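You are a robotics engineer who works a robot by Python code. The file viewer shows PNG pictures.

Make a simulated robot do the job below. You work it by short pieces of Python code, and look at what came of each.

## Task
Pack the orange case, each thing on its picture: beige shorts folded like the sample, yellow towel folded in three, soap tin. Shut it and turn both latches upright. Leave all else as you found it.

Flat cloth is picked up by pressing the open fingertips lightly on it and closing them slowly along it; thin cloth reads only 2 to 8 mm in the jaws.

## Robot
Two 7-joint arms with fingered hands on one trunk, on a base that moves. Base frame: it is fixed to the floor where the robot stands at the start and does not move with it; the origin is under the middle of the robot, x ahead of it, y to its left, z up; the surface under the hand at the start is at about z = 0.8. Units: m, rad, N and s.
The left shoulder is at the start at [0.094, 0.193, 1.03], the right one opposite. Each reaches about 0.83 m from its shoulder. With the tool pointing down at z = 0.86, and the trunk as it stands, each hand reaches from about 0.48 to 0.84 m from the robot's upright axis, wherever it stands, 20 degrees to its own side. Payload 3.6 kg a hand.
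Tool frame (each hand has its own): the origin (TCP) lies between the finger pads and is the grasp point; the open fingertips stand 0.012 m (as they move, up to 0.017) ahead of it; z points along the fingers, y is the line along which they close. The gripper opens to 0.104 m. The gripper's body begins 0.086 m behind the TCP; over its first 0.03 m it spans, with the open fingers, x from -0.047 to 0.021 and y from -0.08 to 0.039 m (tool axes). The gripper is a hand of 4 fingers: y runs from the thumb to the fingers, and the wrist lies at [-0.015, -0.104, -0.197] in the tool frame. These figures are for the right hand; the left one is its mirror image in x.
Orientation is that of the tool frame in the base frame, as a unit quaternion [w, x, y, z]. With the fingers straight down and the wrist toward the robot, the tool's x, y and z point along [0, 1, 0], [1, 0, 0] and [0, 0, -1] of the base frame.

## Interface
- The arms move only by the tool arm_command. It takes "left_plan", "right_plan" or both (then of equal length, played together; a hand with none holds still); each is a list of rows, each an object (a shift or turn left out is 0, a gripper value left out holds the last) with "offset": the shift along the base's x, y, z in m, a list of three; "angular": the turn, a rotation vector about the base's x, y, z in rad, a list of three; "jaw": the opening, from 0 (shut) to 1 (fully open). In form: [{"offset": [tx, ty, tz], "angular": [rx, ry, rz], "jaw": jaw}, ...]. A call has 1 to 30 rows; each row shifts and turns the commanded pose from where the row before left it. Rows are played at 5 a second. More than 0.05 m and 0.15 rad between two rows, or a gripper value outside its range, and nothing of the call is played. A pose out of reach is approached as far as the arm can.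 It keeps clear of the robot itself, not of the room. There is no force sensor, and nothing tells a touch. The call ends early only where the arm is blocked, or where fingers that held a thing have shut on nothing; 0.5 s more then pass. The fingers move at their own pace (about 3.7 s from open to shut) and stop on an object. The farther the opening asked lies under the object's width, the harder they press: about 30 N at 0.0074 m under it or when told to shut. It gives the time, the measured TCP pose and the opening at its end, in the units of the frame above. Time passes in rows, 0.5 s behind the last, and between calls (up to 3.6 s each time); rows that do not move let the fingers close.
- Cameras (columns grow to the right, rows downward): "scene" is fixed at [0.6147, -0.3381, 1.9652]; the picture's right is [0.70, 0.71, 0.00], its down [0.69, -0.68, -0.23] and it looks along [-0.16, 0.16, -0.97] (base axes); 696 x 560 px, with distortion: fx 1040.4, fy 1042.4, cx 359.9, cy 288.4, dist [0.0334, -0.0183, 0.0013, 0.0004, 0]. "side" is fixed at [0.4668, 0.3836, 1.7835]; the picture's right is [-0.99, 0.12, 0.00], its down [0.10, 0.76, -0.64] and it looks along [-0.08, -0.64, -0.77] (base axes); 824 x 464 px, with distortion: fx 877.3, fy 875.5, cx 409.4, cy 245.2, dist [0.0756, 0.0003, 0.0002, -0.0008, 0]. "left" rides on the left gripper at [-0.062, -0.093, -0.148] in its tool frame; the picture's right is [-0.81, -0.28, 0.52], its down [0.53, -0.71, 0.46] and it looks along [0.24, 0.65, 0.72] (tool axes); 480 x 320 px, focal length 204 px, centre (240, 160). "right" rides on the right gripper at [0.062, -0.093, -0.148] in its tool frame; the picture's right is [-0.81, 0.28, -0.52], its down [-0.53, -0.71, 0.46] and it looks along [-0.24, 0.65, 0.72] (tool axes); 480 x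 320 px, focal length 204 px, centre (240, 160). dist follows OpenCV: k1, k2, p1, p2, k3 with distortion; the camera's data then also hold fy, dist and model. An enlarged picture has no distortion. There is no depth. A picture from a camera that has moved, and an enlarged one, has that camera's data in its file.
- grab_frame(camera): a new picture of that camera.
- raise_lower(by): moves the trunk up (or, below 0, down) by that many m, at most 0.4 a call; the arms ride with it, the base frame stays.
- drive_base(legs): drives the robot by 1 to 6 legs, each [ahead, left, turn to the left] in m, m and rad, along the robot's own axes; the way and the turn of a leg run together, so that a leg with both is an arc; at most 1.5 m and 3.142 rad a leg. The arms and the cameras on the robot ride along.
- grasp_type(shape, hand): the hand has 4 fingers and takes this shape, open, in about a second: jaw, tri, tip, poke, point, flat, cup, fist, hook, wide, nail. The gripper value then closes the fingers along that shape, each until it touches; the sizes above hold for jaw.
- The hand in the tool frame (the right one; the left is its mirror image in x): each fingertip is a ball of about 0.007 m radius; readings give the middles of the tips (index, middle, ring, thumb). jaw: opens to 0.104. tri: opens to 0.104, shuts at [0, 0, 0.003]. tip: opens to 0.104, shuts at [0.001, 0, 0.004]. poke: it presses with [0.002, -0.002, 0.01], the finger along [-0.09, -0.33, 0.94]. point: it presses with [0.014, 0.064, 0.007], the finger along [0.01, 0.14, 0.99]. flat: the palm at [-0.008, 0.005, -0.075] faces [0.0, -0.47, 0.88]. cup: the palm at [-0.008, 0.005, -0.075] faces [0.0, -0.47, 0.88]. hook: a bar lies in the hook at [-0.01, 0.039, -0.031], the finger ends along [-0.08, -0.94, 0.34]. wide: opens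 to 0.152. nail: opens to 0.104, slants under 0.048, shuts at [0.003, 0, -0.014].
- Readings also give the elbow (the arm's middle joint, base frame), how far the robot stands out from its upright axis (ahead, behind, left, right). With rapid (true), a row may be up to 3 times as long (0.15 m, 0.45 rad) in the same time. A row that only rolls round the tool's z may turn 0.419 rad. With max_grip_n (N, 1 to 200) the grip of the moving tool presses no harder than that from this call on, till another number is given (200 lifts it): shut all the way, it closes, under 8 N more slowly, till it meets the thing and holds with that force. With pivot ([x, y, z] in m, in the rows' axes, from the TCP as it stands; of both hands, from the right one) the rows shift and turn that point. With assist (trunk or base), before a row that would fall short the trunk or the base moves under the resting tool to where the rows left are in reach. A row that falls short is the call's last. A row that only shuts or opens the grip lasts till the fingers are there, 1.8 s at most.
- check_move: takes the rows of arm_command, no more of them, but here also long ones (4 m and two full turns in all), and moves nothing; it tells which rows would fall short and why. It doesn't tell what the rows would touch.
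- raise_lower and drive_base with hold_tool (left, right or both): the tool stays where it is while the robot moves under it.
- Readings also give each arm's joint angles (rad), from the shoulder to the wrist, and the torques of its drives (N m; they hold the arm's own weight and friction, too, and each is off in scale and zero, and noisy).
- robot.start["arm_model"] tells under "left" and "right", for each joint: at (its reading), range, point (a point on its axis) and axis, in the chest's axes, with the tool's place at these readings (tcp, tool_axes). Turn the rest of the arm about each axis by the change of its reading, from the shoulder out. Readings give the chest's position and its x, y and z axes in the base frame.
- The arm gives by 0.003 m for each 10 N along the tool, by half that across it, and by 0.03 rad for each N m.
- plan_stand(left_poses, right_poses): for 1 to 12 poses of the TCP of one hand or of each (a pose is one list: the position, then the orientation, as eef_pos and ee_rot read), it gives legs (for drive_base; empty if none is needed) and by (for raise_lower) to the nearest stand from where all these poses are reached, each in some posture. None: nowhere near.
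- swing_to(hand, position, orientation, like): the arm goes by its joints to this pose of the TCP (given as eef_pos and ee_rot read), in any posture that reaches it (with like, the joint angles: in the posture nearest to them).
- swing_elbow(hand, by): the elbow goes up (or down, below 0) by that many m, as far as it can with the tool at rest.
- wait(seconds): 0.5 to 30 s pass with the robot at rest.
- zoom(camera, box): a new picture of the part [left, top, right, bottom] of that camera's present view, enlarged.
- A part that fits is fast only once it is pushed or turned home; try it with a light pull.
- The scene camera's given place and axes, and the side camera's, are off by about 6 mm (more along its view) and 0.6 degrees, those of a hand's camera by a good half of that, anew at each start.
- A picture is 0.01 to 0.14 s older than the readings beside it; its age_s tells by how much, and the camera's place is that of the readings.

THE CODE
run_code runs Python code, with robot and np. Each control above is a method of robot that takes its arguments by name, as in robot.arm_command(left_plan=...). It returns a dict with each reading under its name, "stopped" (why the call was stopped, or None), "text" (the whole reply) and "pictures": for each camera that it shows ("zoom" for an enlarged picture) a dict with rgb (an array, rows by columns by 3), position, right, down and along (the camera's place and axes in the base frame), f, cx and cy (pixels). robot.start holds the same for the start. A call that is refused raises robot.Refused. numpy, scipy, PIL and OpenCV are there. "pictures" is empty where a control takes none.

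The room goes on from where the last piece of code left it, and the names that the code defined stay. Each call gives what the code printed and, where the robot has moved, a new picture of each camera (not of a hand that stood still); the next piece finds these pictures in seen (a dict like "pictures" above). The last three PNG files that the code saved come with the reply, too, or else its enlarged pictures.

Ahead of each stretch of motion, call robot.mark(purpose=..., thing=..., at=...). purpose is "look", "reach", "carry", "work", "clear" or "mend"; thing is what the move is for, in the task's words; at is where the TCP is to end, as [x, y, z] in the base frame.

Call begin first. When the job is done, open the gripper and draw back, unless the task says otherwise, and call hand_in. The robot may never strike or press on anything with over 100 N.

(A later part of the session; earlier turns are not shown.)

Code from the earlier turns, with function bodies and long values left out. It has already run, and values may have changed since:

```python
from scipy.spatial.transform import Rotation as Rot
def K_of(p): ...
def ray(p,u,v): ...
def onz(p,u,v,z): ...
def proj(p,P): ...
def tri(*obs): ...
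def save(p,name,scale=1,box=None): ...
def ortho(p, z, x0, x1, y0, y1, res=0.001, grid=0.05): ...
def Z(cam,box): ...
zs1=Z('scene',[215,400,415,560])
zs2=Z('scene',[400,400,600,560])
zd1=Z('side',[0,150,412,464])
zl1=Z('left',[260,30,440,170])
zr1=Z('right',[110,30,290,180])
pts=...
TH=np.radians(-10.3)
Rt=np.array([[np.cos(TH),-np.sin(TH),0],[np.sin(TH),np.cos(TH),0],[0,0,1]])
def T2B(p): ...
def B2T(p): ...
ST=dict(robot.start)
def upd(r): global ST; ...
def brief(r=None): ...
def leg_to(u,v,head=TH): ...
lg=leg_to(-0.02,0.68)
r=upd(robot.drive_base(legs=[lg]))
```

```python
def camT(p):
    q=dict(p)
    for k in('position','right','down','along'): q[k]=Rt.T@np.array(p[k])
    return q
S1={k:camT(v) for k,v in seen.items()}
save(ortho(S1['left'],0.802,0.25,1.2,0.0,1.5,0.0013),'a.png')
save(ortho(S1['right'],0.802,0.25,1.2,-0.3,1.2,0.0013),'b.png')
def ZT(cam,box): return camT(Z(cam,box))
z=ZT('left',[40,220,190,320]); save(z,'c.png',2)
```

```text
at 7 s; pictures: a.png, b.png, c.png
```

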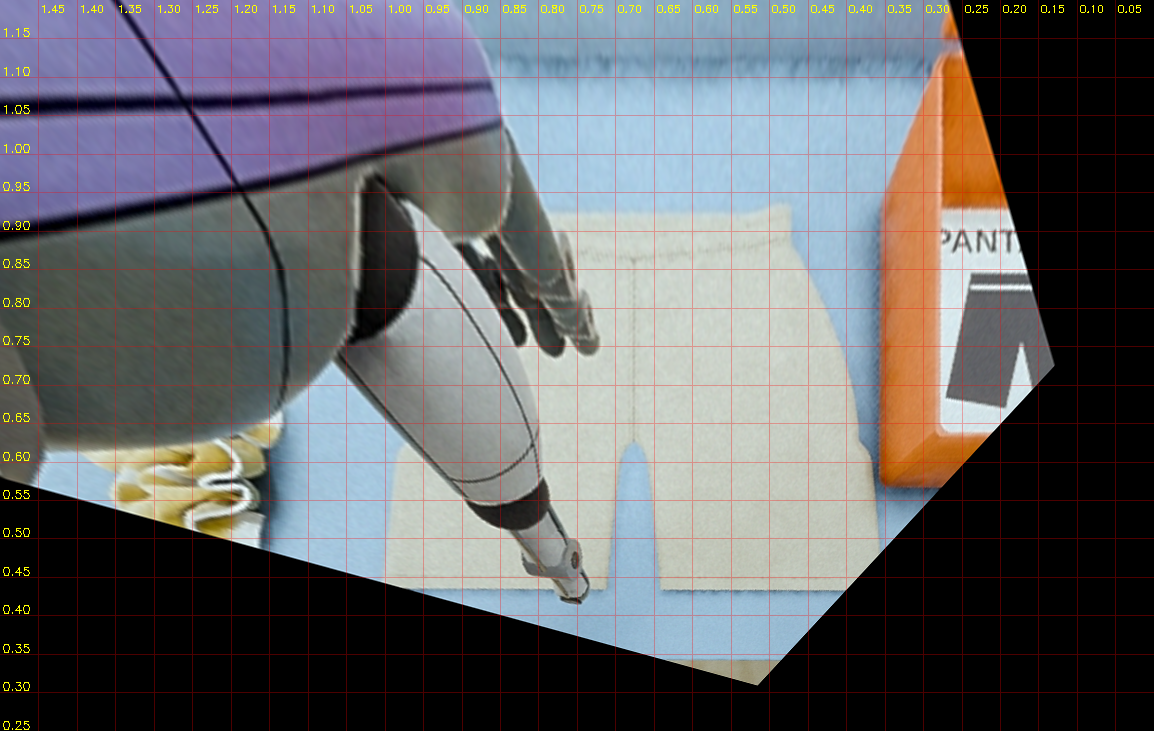

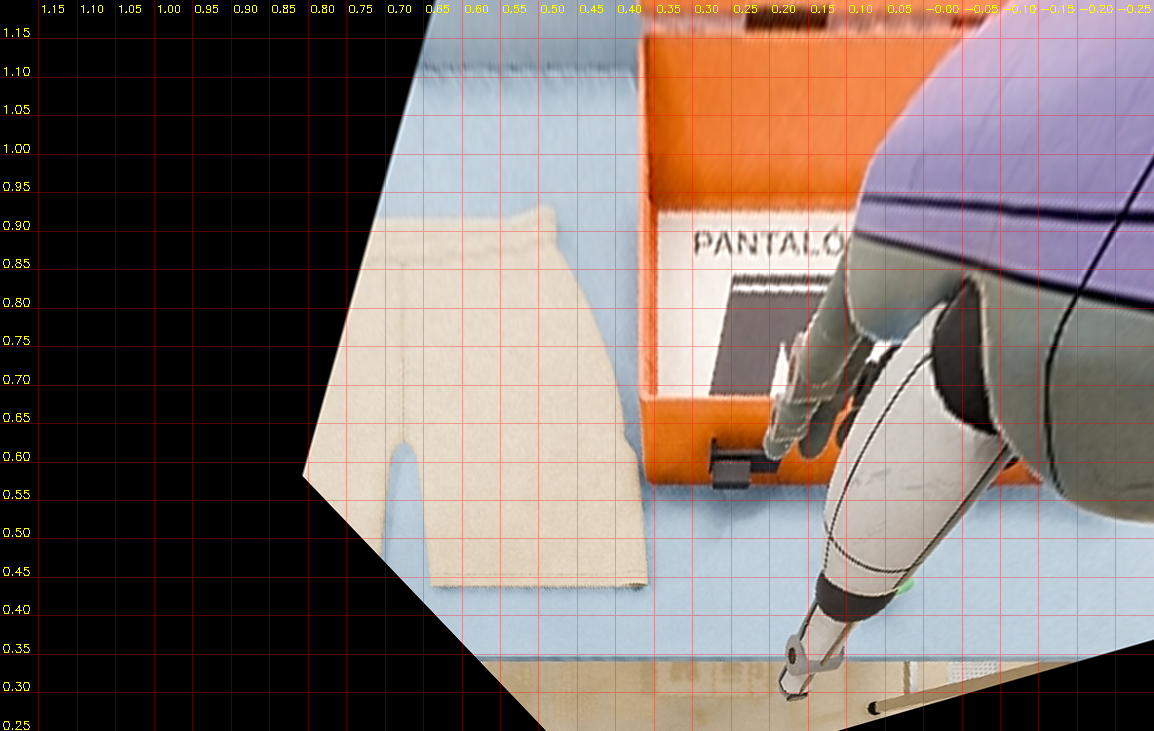

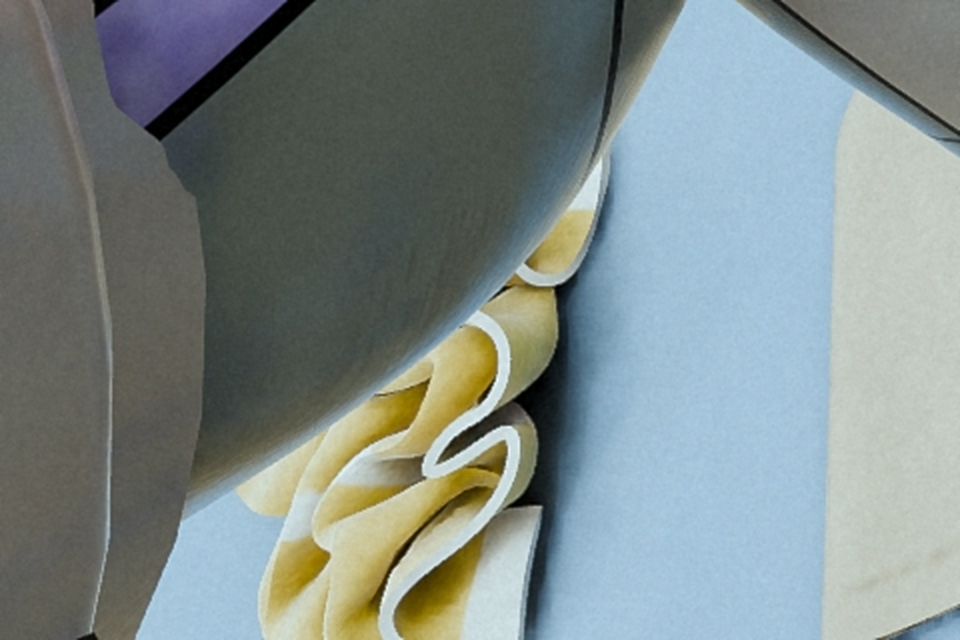

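```python
from scipy.spatial.transform import Slerp
R0=np.array([[0,1,0],[1,0,0],[0,0,-1.]])
def q2R(q): return Rot.from_quat([q[1],q[2],q[3],q[0]]).as_matrix()
def R2q(R):
    q=Rot.from_matrix(R).as_quat(); return [float(q[3]),float(q[0]),float(q[1]),float(q[2])]
def Rz(a): return Rot.from_euler('z',a,degrees=True).as_matrix()
def Ry(a): return Rot.from_euler('y',a,degrees=True).as_matrix()
def Rx(a): return Rot.from_euler('x',a,degrees=True).as_matrix()
def ORI(yaw=0,pitch=0,roll=0):
    # pitch>0: fingers point ahead; roll>0: fingers point to the left; then yaw (left +)
    return Rz(yaw)@Ry(-pitch)@Rx(roll)@R0
def meas(h): return B2T(ST[h+'_eef_pos']), Rt.T@q2R(ST[h+'_ee_rot'])
CMD={}
def sync(hs=('left','right')):
    for h in hs: CMD[h]=meas(h)
sync()
def seg_n(a,b,step,astep):
    return max(1,int(np.ceil(max(np.linalg.norm(b[0]-a[0])/step, np.linalg.norm(Rot.from_matrix(b[1]@a[1].T).as_rotvec())/astep)-1e-9)))
def interp(a,b,n,ease=False):
    rv=Rot.from_matrix(b[1]@a[1].T).as_rotvec(); out=[]
    for i in range(1,n+1):
        s=i/n
        out.append((a[0]+(b[0]-a[0])*s, Rot.from_rotvec(rv*s).as_matrix()@a[1]))
    return out
def path(way,step=0.04,astep=0.12,start=None):
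    # way: list of dicts {'left':(p,R,jaw),'right':(...),'n':..,'step':..}
    hs=[h for h in('left','right') if any(h in w for w in way)]
    cur={h:(start or CMD)[h][:2] for h in hs}; out={h:[] for h in hs}
    for w in way:
        tg={}
        for h in hs:
            t=w.get(h)
            if t is None: tg[h]=(cur[h][0],cur[h][1],None)
            else: tg[h]=(cur[h][0] if t[0] is None else np.array(t[0],float), cur[h][1] if t[1] is None else t[1], t[2] if len(t)>2 else None)
        n=max([seg_n(cur[h],tg[h],w.get('step',step),w.get('astep',astep)) for h in hs]+[w.get('n',1)])
        for h in hs:
            for p,R in interp(cur[h],tg[h],n): out[h].append((p,R,tg[h][2]))
            cur[h]=tg[h][:2]
    return out
def rows_of(h,poses,start=None):
    p0,R0_=(start or CMD)[h][:2]; rows=[]
    for p,R,j in poses:
        row={'offset':[float(x) for x in Rt@(p-p0)],'angular':[float(x) for x in Rt@Rot.from_matrix(R@R0_.T).as_rotvec()]}
        if j is not None: row['jaw']=float(j)
        rows.append(row); p0,R0_=p,R
    return rows
def check(P,full=False):
    kw={}
    for h,ps in P.items():
        if len(ps)>30:
            idx=np.unique(np.round(np.linspace(0,len(ps)-1,30)).astype(int)); ps=[ps[i] for i in idx]
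        kw[h+'_plan']=rows_of(h,ps)
    r=robot.check_move(**kw); print(r['text']); return r
def play(P,**kw):
    n=len(next(iter(P.values()))); nch=int(np.ceil(n/30)); sz=int(np.ceil(n/nch))
    for i in range(0,n,sz):
        a={h+'_plan':rows_of(h,ps[i:i+sz]) for h,ps in P.items()}
        r=upd(robot.arm_command(**a,**kw))
        for h,ps in P.items(): CMD[h]=ps[i:i+sz][-1][:2]
        errs={h:(np.round(meas(h)[0]-CMD[h][0],4), round(float(np.linalg.norm(Rot.from_matrix(meas(h)[1]@CMD[h][1].T).as_rotvec())),3)) for h in P}
        if r.get('stopped') or any(np.linalg.norm(e[0])>0.02 for e in errs.values()):
            print('STOP',r['text']); print(errs); sync(); return r
    print('err',errs, 'w',{h:ST[h+'_grip_width'] for h in P},'t',ST['t'])
    ex=[l for l in r['text'].split('\n') if not any(l.startswith(s) for s in('t:','left_','right_','trunk travel','robot x','stands out','chest'))]
    if ex: print(ex)
    return r
def mark(purpose,thing,at): robot.mark(purpose=purpose,thing=thing,at=[float(x) for x in T2B(at)])
def SEEN(): return {k:camT(v) for k,v in seen.items()}
P=path([{'left':([0.46,1.10,1.08],ORI(35,10)),'right':([0.46,0.58,1.06],ORI(10,0))}])
print(len(P['left'])); r=check(P)
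```

```text
12
every row is in reach
left fingertips at the last pose, as now bent (base frame): [[0.704, 1.02, 1.087], [0.698, 1.036, 1.087], [0.691, 1.051, 1.091], [0.597, 0.977, 1.068]]
right fingertips at the last pose, as now bent (base frame): [[0.614, 0.494, 1.058], [0.615, 0.477, 1.057], [0.615, 0.46, 1.061], [0.497, 0.489, 1.059]]
at 7 s; pictures: scene, side
```

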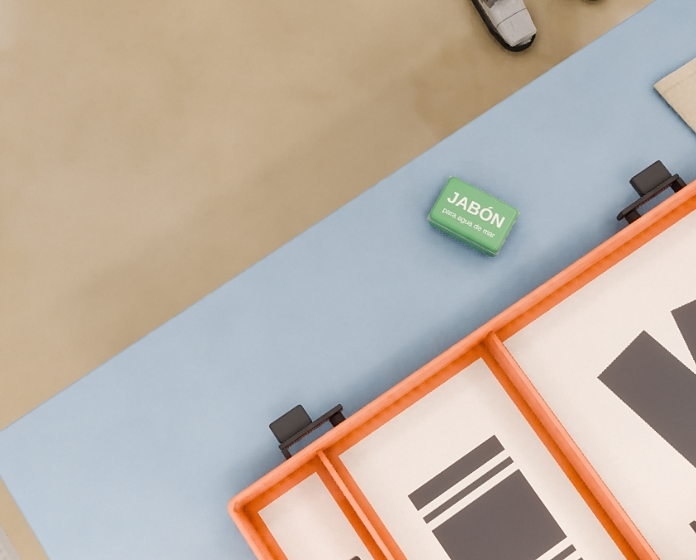

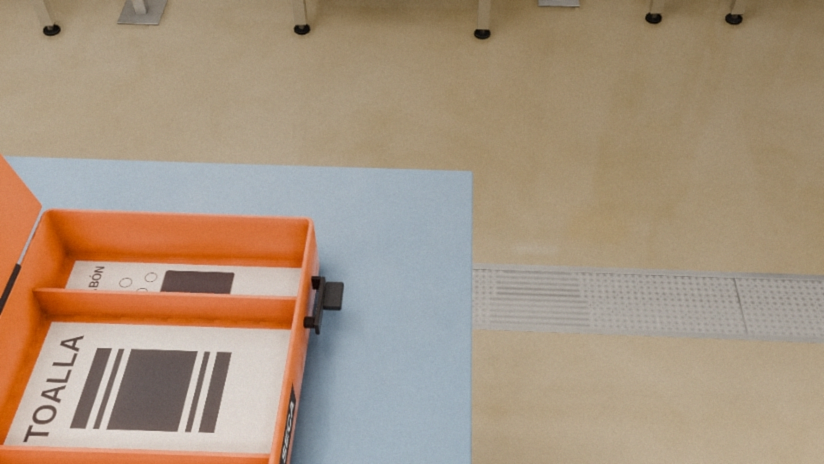

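```python
mark('look','the sample',[0.46,1.10,1.08])
r=play(P); brief()
```

```text
err {'left': (array([-0.0007,  0.0019,  0.0004]), 0.006), 'right': (array([0.0001, 0.0014, 0.001 ]), 0.003)} w {'left': 0.1036, 'right': 0.1036} t 9.5
["left joints allow a turn about the tool's z of: [2.269, -0.349]", "right joints allow a turn about the tool's z of: [0.698, -2.094]"]
stopped None t 9.5 base [0.0987, 0.6874, -0.176] trunk [-0.257, 0.279]
left T [0.4593 1.1019 1.0804] q [0.049, 0.536, 0.84, 0.073] w 0.1036 j [2.712, 1.312, -1.36, 1.963, 1.169, -1.845, 1.035]
right T [0.4601 0.5814 1.061 ] q [0.001, 0.71, 0.705, 0.0] w 0.1036 j [0.267, 2.449, 0.894, 2.009, 1.911, -1.058, 0.951]
at 9 s; pictures: scene, right, left, side
```

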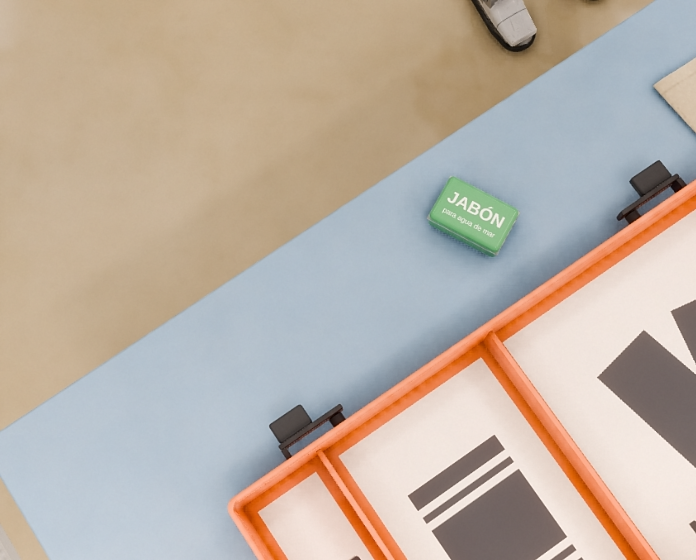

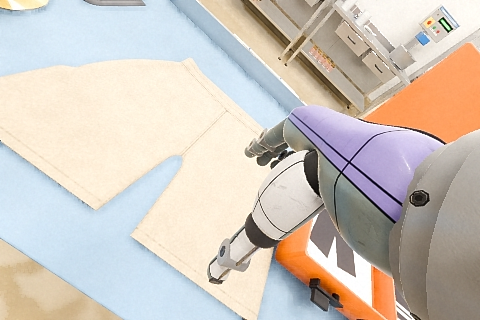

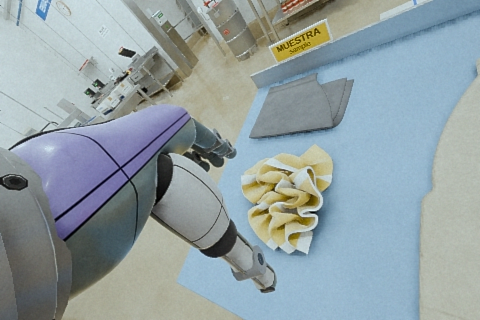

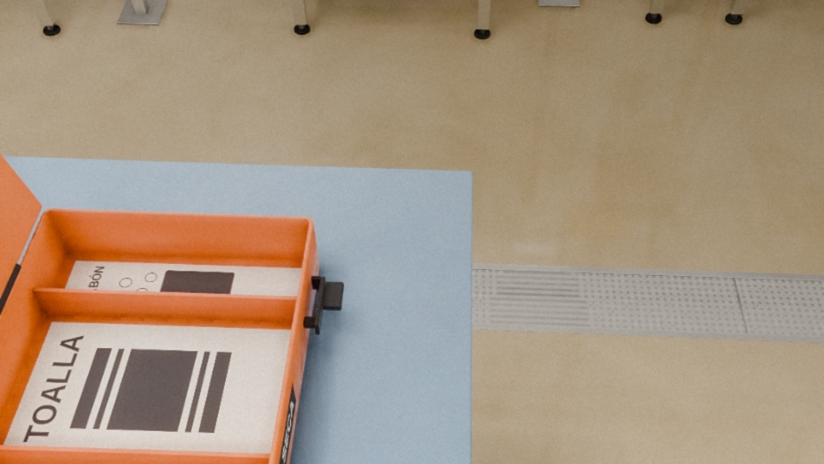

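```python
S2=SEEN()
zsam=ZT('left',[240,60,360,145]); save(zsam,'a.png',2.5)
ztow=ZT('left',[205,135,375,260]); save(ztow,'b.png',2.5)
save(ortho(S2['left'],0.802,0.25,1.2,0.7,1.9,0.0011),'c.png')
```

```text
at 9 s; pictures: a.png, b.png, c.png
```

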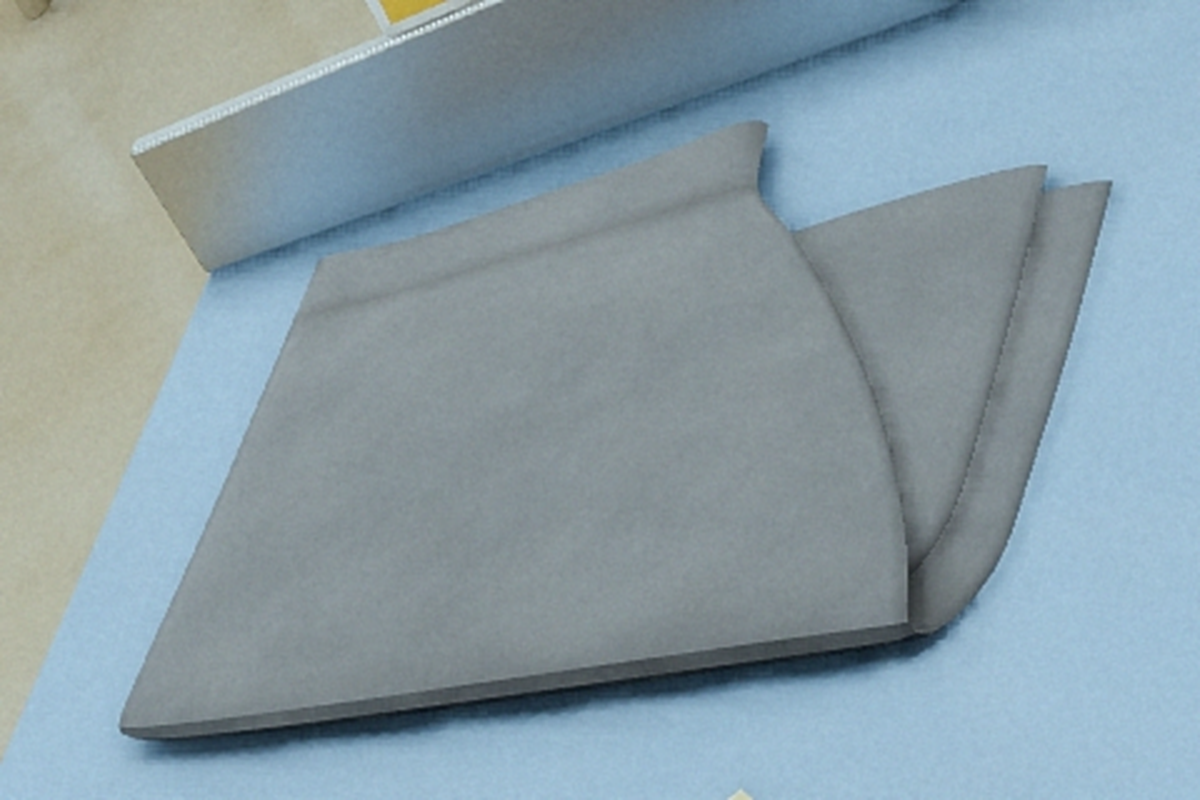

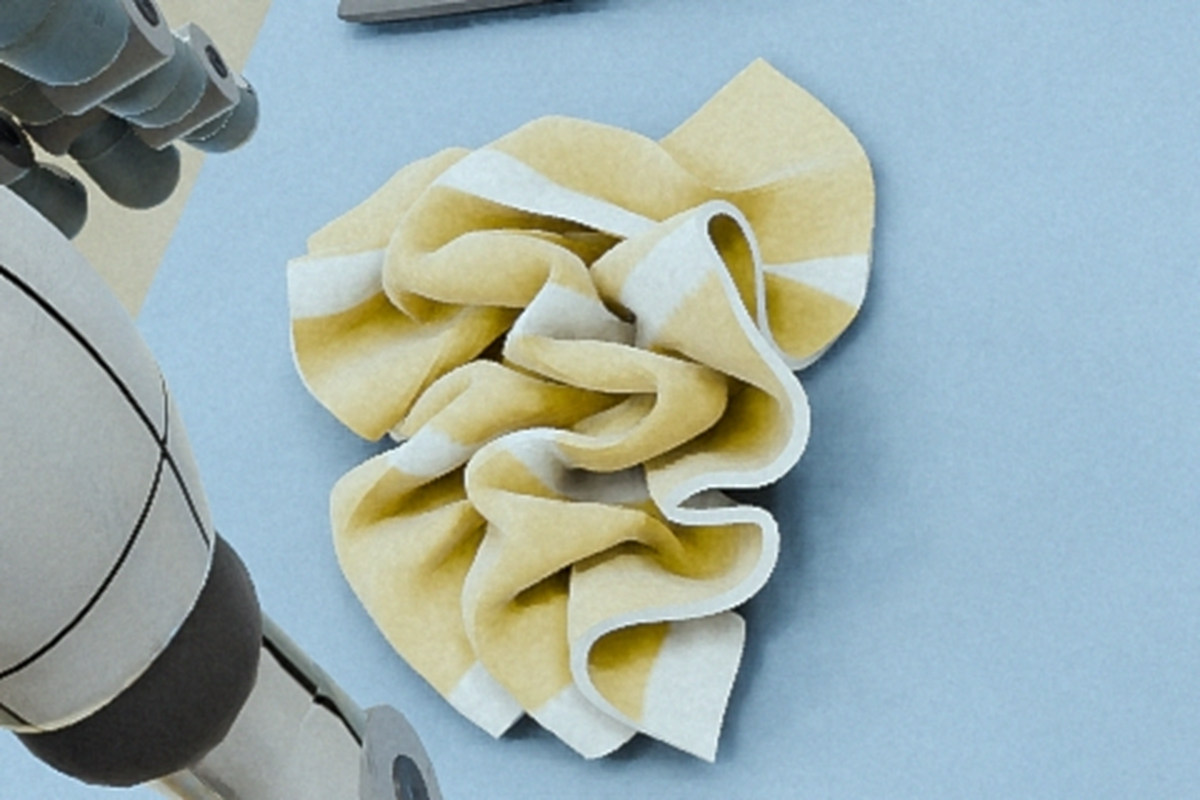

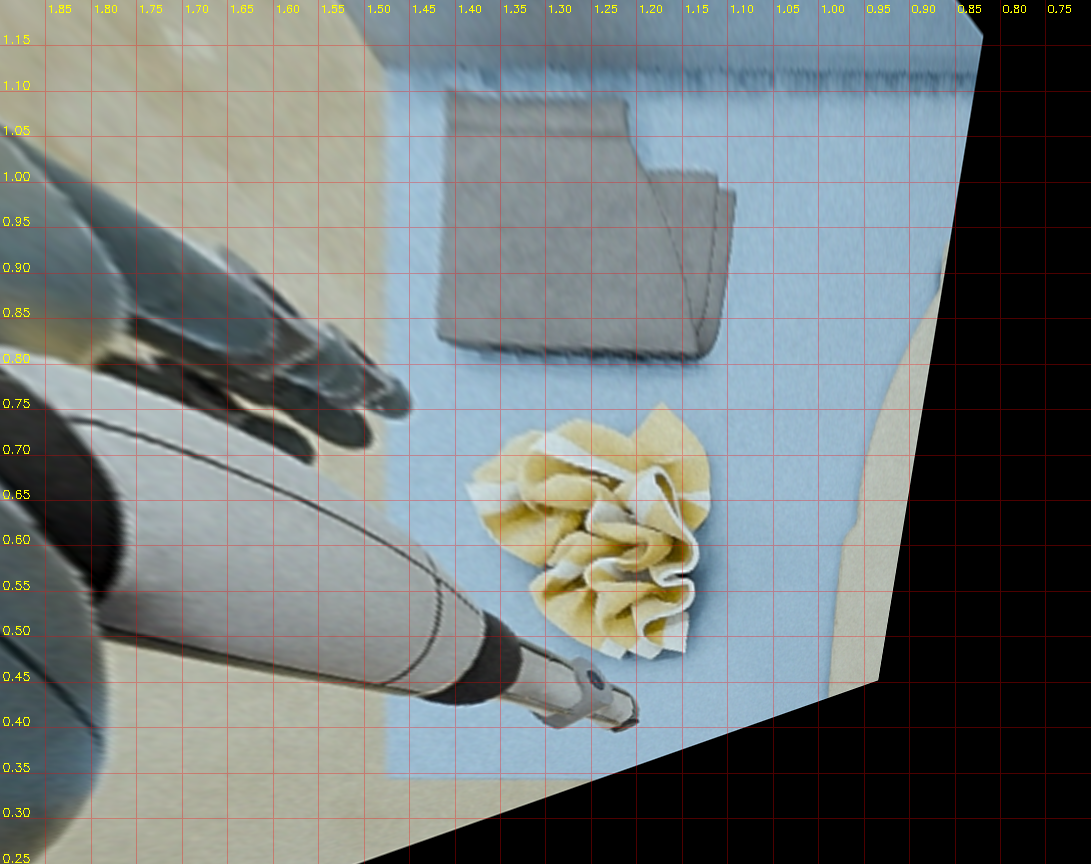

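```python
za=ZT('right',[70,170,190,260]); save(za,'a.png',2.5)
zb=ZT('right',[200,260,290,320]); save(zb,'b.png',2.5)
save(ortho(S2['right'],0.802,0.25,1.2,0.1,1.3,0.0011),'c.png')
```

```text
at 9 s; pictures: a.png, b.png, c.png
```

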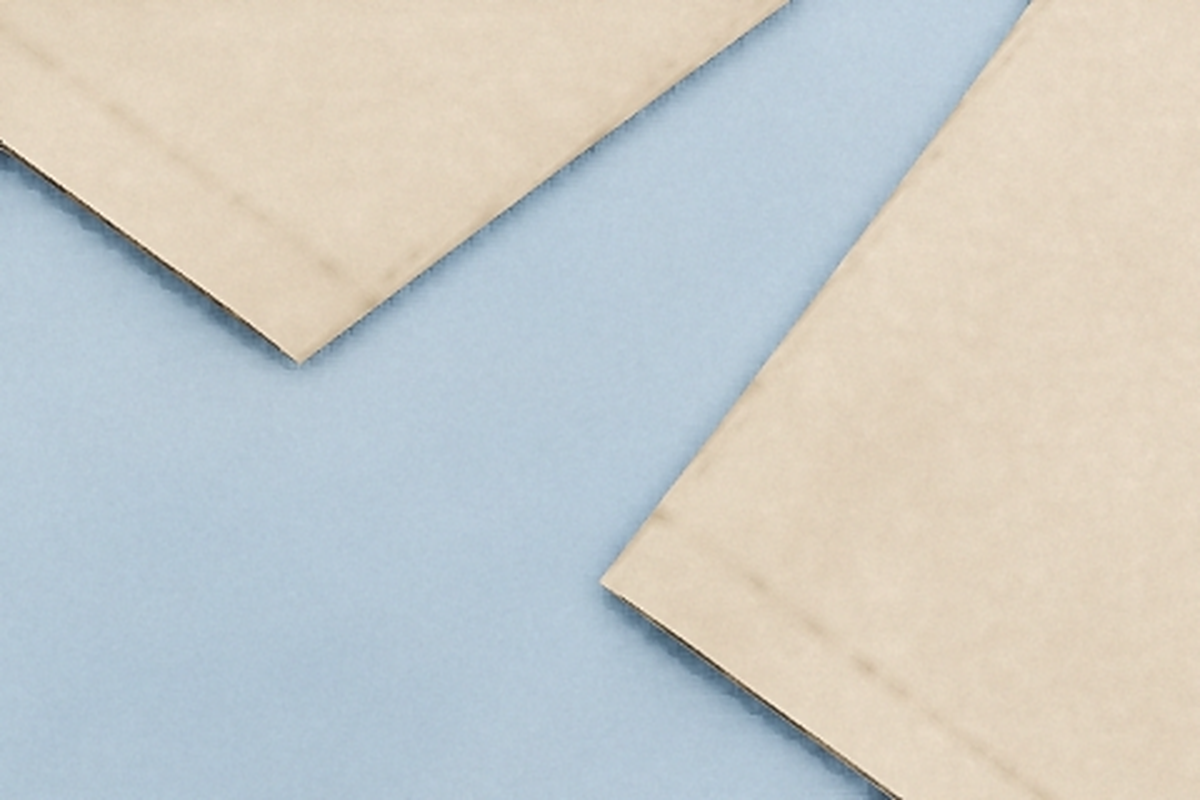

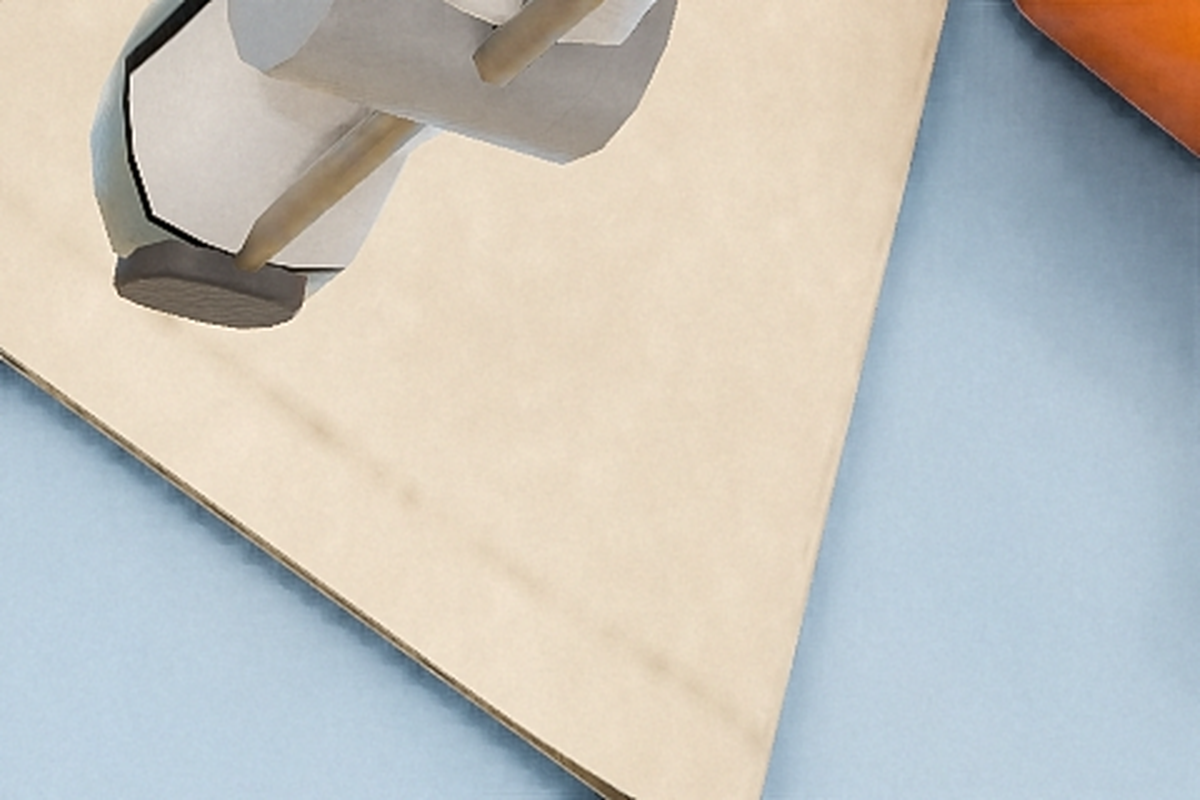

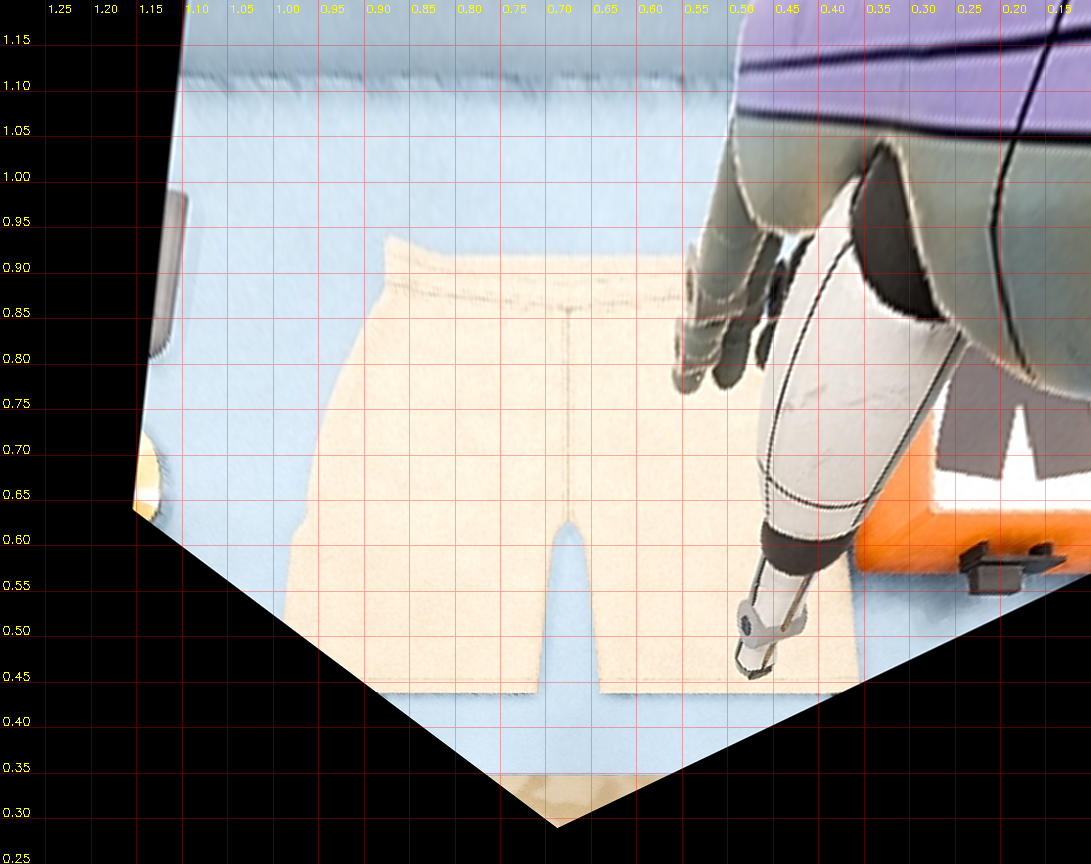

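```python
print('R inner',tri((S1['left'],322,254),(S1['right'],19,85),(za,601/2.5,581/2.5)))
print('L inner',tri((S1['left'],286,272),(za,300/2.5,362/2.5)))
print('crotch',tri((S1['left'],266,178),(S1['right'],83,38),(S2['right'],180,155)))
print('R outer',tri((S1['right'],163,167),(S1['scene'],654,86)))
AM=robot.start['arm_model']
def fk(h,q,full=False):
    m=AM[h]; R=np.eye(3); t=np.zeros(3); pts=[]; axs=[]
    for i in range(7):
        p=np.array(m['point'][i]); a=np.array(m['axis'][i]); a=a/np.linalg.norm(a)
        pts.append(R@p+t); axs.append(R@a)
        Ri=Rot.from_rotvec(a*(q[i]-m['at'][i])).as_matrix()
        t=R@(p-Ri@p)+t; R=R@Ri
    P=R@np.array(m['tcp'])+t; Rr=R@np.array(m['tool_axes']).T
    return (P,Rr,np.array(pts),np.array(axs)) if full else (P,Rr)
def chest():
    return B2T(ST['chest position']), Rt.T@np.array(ST['chest axes']).T
for h in('left','right'):
    P_,R_=fk(h,ST[h+'_joint angles']); c,Rc=chest(); print(h,c+Rc@P_,meas(h)[0]); print(Rc@R_); print(meas(h)[1])
def pose7(p,R): return [float(x) for x in T2B(p)]+R2q(Rt@R)
for nm,L,Rr in [('L waist,R hem start',[([0.88,0.85,0.815],ORI(0))],[([0.48,0.96,0.815],ORI(45))]),
              ('all',[([0.88,0.85,0.815],ORI(0)),([0.88,0.5,0.815],ORI(-20))],[([0.48,0.96,0.815],ORI(45)),([0.48,0.39,0.815],ORI(0))]),
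              ('near',[([0.40,0.85,0.815],ORI(0))],[([0.40,0.5,0.815],ORI(0))])]:
    r=robot.plan_stand(left_poses=[pose7(*a) for a in L],right_poses=[pose7(*a) for a in Rr]); print(nm,r['text'])
```

```text
R inner (array([0.4373, 0.6401, 0.8021]), [0.0026, 0.0018, 0.0009])
L inner (array([0.4262, 0.6975, 0.8518]), [0.0019, 0.0019])
crotch (array([0.6306, 0.6773, 0.7956]), [0.0016, 0.0015, 0.0007])
R outer (array([0.4357, 0.3577, 0.814 ]), [0.0011, 0.0011])
left [0.4594 1.1017 1.0797] [0.4593 1.1019 1.0804]
[[-0.5763  0.8047  0.1424]
 [ 0.8172  0.5678  0.0981]
 [-0.002   0.173  -0.9849]]
[[-0.5764  0.8042  0.1454]
 [ 0.8172  0.5681  0.0976]
 [-0.0041  0.1751 -0.9845]]
right [0.4601 0.5816 1.0613] [0.4601 0.5814 1.061 ]
[[-0.1713  0.9852  0.0009]
 [ 0.9852  0.1712 -0.001 ]
 [-0.0013  0.0007 -1.    ]]
[[-0.1718  0.9851  0.0016]
 [ 0.9851  0.1718 -0.0011]
 [-0.0014  0.0014 -1.    ]]
L waist,R hem start legs: [[0.3, 0.0, 0.0]]
by: 0.1
all legs: [[0.225, 0.075, 0.0], [0.0, 0.0, -1.571]]
by: 0.0
near legs: []
by: 0.1
at 9 s; pictures: scene, side
```

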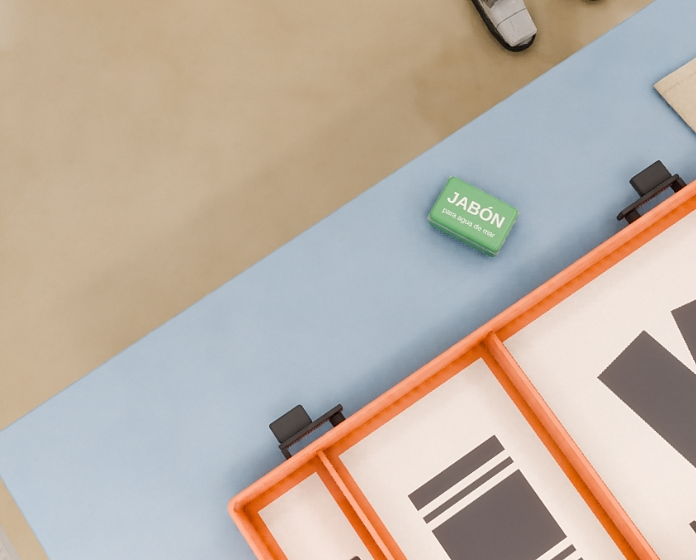

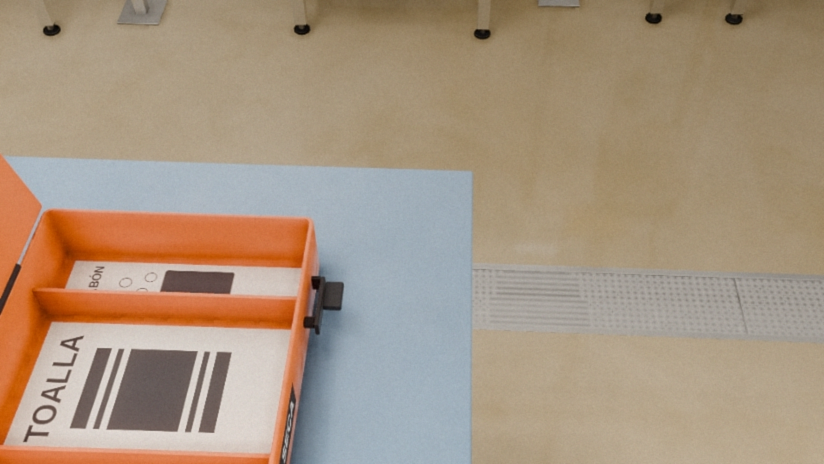

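```python
def base_T():
    x,y,h=ST['robot x, y, heading']; p=B2T([x,y,0]); return p[0],p[1],np.degrees(h-TH)
def virt(P,stand):
    # poses as seen from a virtual stand (u,v,heading deg) -> the same relative poses from the present stand
    u,v,hd=base_T(); A=Rz(hd)@Rz(stand[2]).T
    return {h:[(np.array([u,v,0])+A@(np.array(p)-np.array([stand[0],stand[1],0])),A@R,j) for p,R,j in ps] for h,ps in P.items()}
def chk(P):
    kw={h+'_plan':rows_of(h,ps) for h,ps in P.items()}
    r=robot.check_move(**kw); 
    print('\n'.join(l for l in r['text'].split('\n') if 'fingertips' not in l)); return r
print(base_T())
r=chk({'left':[(np.array([0.55,0.68,0.9]),ORI(0),None)],'right':[(np.array([0.55,0.68,0.9]),ORI(0),None)]})
print(r.keys())
```

```text
(np.float64(-0.025799189426938162), np.float64(0.6939703537075003), np.float64(0.21594280569751195))
left hand would fall short: row 1 (row 1: the arm would meet the other arm; short by 0.09 m and 0.122 rad; another posture of the arm reaches the last pose; with assist the robot looks for a place from which the rows are in reach)
right hand would fall short: row 1 (row 1: joint 2 at its end (1 is at the shoulder); short by 0.057 m and 0.052 rad; another posture of the arm reaches the last pose; with assist the robot looks for a place from which the rows are in reach)
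dict_keys(['stopped', 'text', 'left hand would fall short', 'right hand would fall short', 'left fingertips at the last pose, as now bent (base frame)', 'right fingertips at the last pose, as now bent (base frame)', 'pictures'])
at 9 s; pictures: scene, side
```

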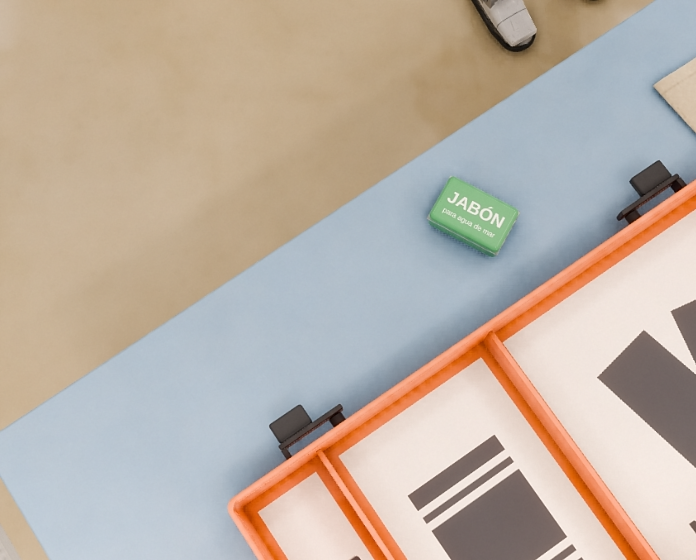

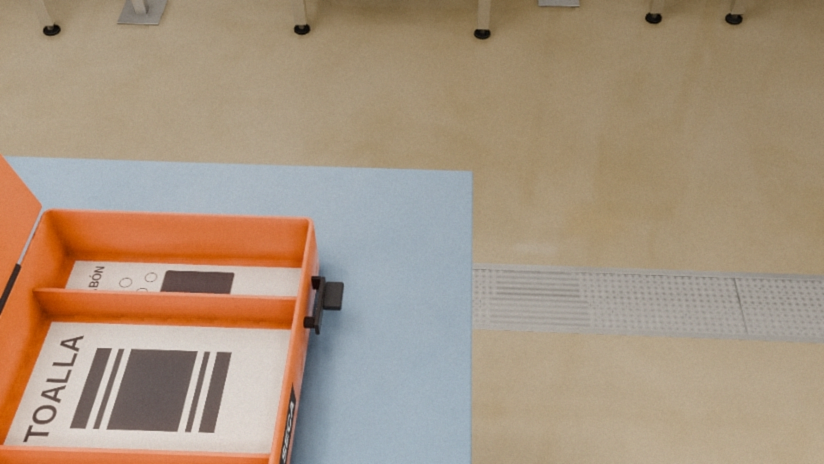

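```python
def rodr(a,t):
    Kx=np.array([[0,-a[2],a[1]],[a[2],0,-a[0]],[-a[1],a[0],0]]); return np.eye(3)+np.sin(t)*Kx+(1-np.cos(t))*Kx@Kx
def sp1(a,p,q):
    p=p-a*(a@p); q=q-a*(a@q); return np.arctan2(a@np.cross(p,q),p@q)
def three(a1,a2,a3,R):
    # R = R1 R2 R3
    p=a3; q=R@a3; c=a1@a2
    al=(c*(a2@p)-a1@q)/(c*c-1); be=(c*(a1@q)-a2@p)/(c*c-1); cr=np.cross(a1,a2)
    g2=(1-al*al-be*be-2*al*be*c)/(cr@cr)
    if g2<0: g2=0
    out=[]
    for s in(1,-1):
        z=al*a1+be*a2+s*np.sqrt(g2)*cr
        t2=sp1(a2,p,z); t1=sp1(a1,z,q); R3=(rodr(a1,t1)@rodr(a2,t2)).T@R
        t3=sp1(a3,a2,R3@a2); out.append((t1,t2,t3))
    return out
MD={}
for h in('left','right'):
    m=AM[h]; ax=np.array(m['axis']); ax/=np.linalg.norm(ax,axis=1)[:,None]; pt=np.array(m['point'])
    Rtool=np.array(m['tool_axes']).T; U,_,Vt=np.linalg.svd(Rtool); Rtool=U@Vt
    q4=np.linspace(m['range'][3][0],m['range'][3][1],200)
    W4=np.array([pt[3]+rodr(ax[3],t-m['at'][3])@(pt[5]-pt[3]) for t in q4]); d4=np.linalg.norm(W4-pt[1],axis=1); i0=d4.argmax()
    MD[h]=dict(ax=ax,pt=pt,at=np.array(m['at']),rg=np.array(m['range']),Rtool=Rtool,wt=Rtool.T@(pt[5]-np.array(m['tcp'])),q4=q4[i0:],d4=d4[i0:])
    print(h,MD[h]['wt'],d4.max(),q4[i0],d4.min())
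def wrap(a): return (a+np.pi)%(2*np.pi)-np.pi
def iks(h,p,R,c,Rc,npsi=36):
    m=MD[h]; ax,pt,at,rg=m['ax'],m['pt'],m['at'],m['rg']
    pc=Rc.T@(np.array(p)-c); Rl=Rc.T@R; W=pc+Rl@m['wt']; S=pt[1]; d=np.linalg.norm(W-S)
    if d>m['d4'][0] or d<m['d4'][-1]: return []
    q4=np.interp(d,m['d4'][::-1],m['q4'][::-1]); R4=rodr(ax[3],q4-at[3]); w0=pt[3]+R4@(pt[5]-pt[3])-S
    a=w0/np.linalg.norm(w0); b=(W-S)/d; cr=np.cross(a,b); Ra=rodr(cr/np.linalg.norm(cr),np.arccos(np.clip(a@b,-1,1)))
    out=[]
    for psi in np.linspace(0,2*np.pi,npsi,endpoint=False):
        Rs=rodr(b,psi)@Ra; Rw=(Rs@R4).T@Rl@m['Rtool'].T
        ws=None
        for s in three(ax[0],ax[1],ax[2],Rs):
            qs=wrap(at[:3]+s); ms=np.minimum(qs-rg[:3,0],rg[:3,1]-qs).min()
            if ms<0: continue
            if ws is None: ws=three(ax[4],ax[5],ax[6],Rw)
            for w in ws:
                q=np.r_[qs,q4,wrap(at[4:]+w)]; mg=np.minimum(q-rg[:,0],rg[:,1]-q).min()
                if mg>0: out.append(dict(q=q,mg=mg,E=c+Rc@(S+Rs@(pt[3]-S)),W=c+Rc@W,S=c+Rc@S))
    return out
def chest_at(u,v,hd,cx=0.078,cz=1.042,pitch=36.4):
    return np.array([u,v,0])+Rz(hd)@np.array([cx,0,cz]), Rz(hd)@Ry(pitch)
c,Rc=chest()
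for h in('left','right'):
    so=iks(h,*meas(h),c,Rc); print(h,ST[h+'_joint angles'],len(so))
    for s in so: print(s['q'],round(s['mg'],2),s['E'])
```

```text
left [ 0.015  -0.1045 -0.1972] 0.6028298801268909 0.19681291457286432 0.24193355071811945
right [-0.0151 -0.1045 -0.1972] 0.6028617551243493 0.19681291457286432 0.24194668897944993
left [2.712, 1.312, -1.36, 1.963, 1.169, -1.845, 1.035] 26
[ 2.3053  1.2558 -0.8721  1.9636  1.0664 -1.967   0.972 ] 0.04 [0.1796 1.1793 1.0612]
[ 2.3053  1.2558 -0.8721  1.9636 -2.0753  1.967  -2.1697] 0.04 [0.1796 1.1793 1.0612]
[-0.836   1.8858  2.2692  1.9636  1.0664 -1.967   0.972 ] 0.04 [0.1796 1.1793 1.0612]
[-0.836   1.8858  2.2692  1.9636 -2.0753  1.967  -2.1697] 0.04 [0.1796 1.1793 1.0612]
[ 2.7611  1.3153 -1.4148  1.9636  1.1781 -1.8318  1.0407] 0.18 [0.1524 1.1839 1.0909]
[ 2.7611  1.3153 -1.4148  1.9636 -1.9637  1.8319 -2.101 ] 0.18 [0.1524 1.1839 1.0909]
[-0.3802  1.8264  1.7265  1.9636  1.1781 -1.8318  1.0407] 0.18 [0.1524 1.1839 1.0909]
[-0.3802  1.8264  1.7265  1.9636 -1.9637  1.8319 -2.101 ] 0.18 [0.1524 1.1839 1.0909]
[ 0.1501  1.8484  1.1095  1.9636  1.2772 -1.6906  1.092 ] 0.32 [0.1271 1.1821 1.1225]
[ 0.1501  1.8484  1.1095  1.9636 -1.8645  1.6906 -2.0497] 0.32 [0.1271 1.1821 1.1225]
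[ 0.4956  1.9373  0.6765  1.9636  1.3684 -1.5453  1.1288] 0.46 [0.1046 1.1737 1.1552]
[ 0.4956  1.9373  0.6765  1.9636 -1.7733  1.5453 -2.0128] 0.46 [0.1046 1.1737 1.1552]
[ 0.6707  2.0574  0.4122  1.9636  1.4554 -1.3972  1.1526] 0.51 [0.0854 1.1591 1.1878]
[ 0.6707  2.0574  0.4122  1.9636 -1.6863  1.3972 -1.989 ] 0.51 [0.0854 1.1591 1.1878]
[ 0.7553  2.19    0.2355  1.9636  1.5421 -1.2477  1.1638] 0.38 [0.0701 1.1388 1.2194]
[ 0.7553  2.19    0.2355  1.9636 -1.5996  1.2477 -1.9779] 0.38 [0.0701 1.1388 1.2194]
[ 0.7923  2.3279  0.1023  1.9636  1.6325 -1.0978  1.1611] 0.24 [0.0593 1.1133 1.249 ]
[ 0.7923  2.3279  0.1023  1.9636 -1.5092  1.0978 -1.9805] 0.24 [0.0593 1.1133 1.249 ]
[ 0.8012  2.4675 -0.0083  1.9636  1.7321 -0.9487  1.1416] 0.1 [0.0532 1.0835 1.2757]
[ 0.8012  2.4675 -0.0083  1.9636 -1.4095  0.9488 -2.    ] 0.1 [0.0532 1.0835 1.2757]
[ 2.3443 -0.3699  0.9207  1.9636 -1.2718 -1.6986 -0.8897] 0.03 [0.3611 0.7998 1.0897]
[ 2.3443 -0.3699  0.9207  1.9636  1.8697  1.6986  2.2518] 0.03 [0.3611 0.7998 1.0897]
[ 2.2334 -0.2776  0.7808  1.9636 -1.172  -1.8396 -0.8375] 0.12 [0.3719 0.8253 1.0601]
[ 2.2334 -0.2776  0.7808  1.9636  1.9694  1.8396  2.3041] 0.12 [0.3719 0.8253 1.0601]
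[ 2.1391 -0.1722  0.6552  1.9636 -1.0596 -1.9743 -0.7677] 0.03 [0.378  0.8552 1.0333]
[ 2.1391 -0.1722  0.6552  1.9636  2.0819  1.9743  2.3738] 0.03 [0.378  0.8552 1.0333]
right [0.267, 2.449, 0.894, 2.009, 1.911, -1.058, 0.951] 24
[ 0.3866  2.539   0.7273  2.0102  2.0245 -0.927   0.8863] 0.03 [0.1575 0.3433 1.2852]
[ 0.3866  2.539   0.7273  2.0102 -1.1172  0.927  -2.2553] 0.03 [0.1575 0.3433 1.2852]
[ 0.2564  2.4418  0.9079  2.0102  1.9013 -1.0677  0.9554] 0.12 [0.181  0.3209 1.2596]
[ 0.2564  2.4418  0.9079  2.0102 -1.2403  1.0677 -2.1862] 0.12 [0.181  0.3209 1.2596]
[ 0.0936  2.3665  1.1192  2.0102  1.7966 -1.2141  1.0014] 0.2 [0.206  0.3049 1.2309]
[ 0.0936  2.3665  1.1192  2.0102 -1.3451  1.2141 -2.1403] 0.2 [0.206  0.3049 1.2309]
[-0.0988  2.32    1.3589  2.0102  1.7032 -1.3638  1.0296] 0.25 [0.2318 0.2957 1.2   ]
[-0.0988  2.32    1.3589  2.0102 -1.4385  1.3638 -2.1121] 0.25 [0.2318 0.2957 1.2   ]
[ 2.8335  0.8336 -1.5267  2.0102  1.6159 -1.5154  1.0431] 0.13 [0.2574 0.2935 1.1677]
[ 2.8335  0.8336 -1.5267  2.0102 -1.5258  1.5154 -2.0985] 0.13 [0.2574 0.2935 1.1677]
[-0.3081  2.308   1.6149  2.0102  1.6159 -1.5154  1.0431] 0.26 [0.2574 0.2935 1.1677]
[-0.3081  2.308   1.6149  2.0102 -1.5258  1.5154 -2.0985] 0.26 [0.2574 0.2935 1.1677]
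[ 2.6279  0.8095 -1.2743  2.0102  1.5304 -1.6676  1.0435] 0.34 [0.2822 0.2985 1.1351]
[ 2.6279  0.8095 -1.2743  2.0102 -1.6114  1.6676 -2.0982] 0.34 [0.2822 0.2985 1.1351]
[-0.5137  2.3322  1.8673  2.0102  1.5304 -1.6676  1.0435] 0.23 [0.2822 0.2985 1.1351]
[-0.5137  2.3322  1.8673  2.0102 -1.6114  1.6676 -2.0982] 0.23 [0.2822 0.2985 1.1351]
[ 2.4446  0.7525 -1.0434  2.0102  1.4426 -1.8192  1.0305] 0.19 [0.3054 0.3105 1.1031]
[ 2.4446  0.7525 -1.0434  2.0102 -1.6991  1.8192 -2.1112] 0.19 [0.3054 0.3105 1.1031]
[-0.697   2.3892  2.0982  2.0102  1.4426 -1.8192  1.0305] 0.18 [0.3054 0.3105 1.1031]
[-0.697   2.3892  2.0982  2.0102 -1.6991  1.8192 -2.1112] 0.18 [0.3054 0.3105 1.1031]
[ 2.293   0.6689 -0.8427  2.0102  1.3481 -1.969   1.0025] 0.04 [0.3264 0.3291 1.0727]
[ 2.293   0.6689 -0.8427  2.0102 -1.7936  1.9691 -2.1392] 0.04 [0.3264 0.3291 1.0727]
[-0.8486  2.4727  2.2989  2.0102  1.3481 -1.969   1.0025] 0.04 [0.3264 0.3291 1.0727]
[-0.8486  2.4727  2.2989  2.0102 -1.7936  1.9691 -2.1392] 0.04 [0.3264 0.3291 1.0727]
at 9 s; pictures: none, as the robot has not moved
```

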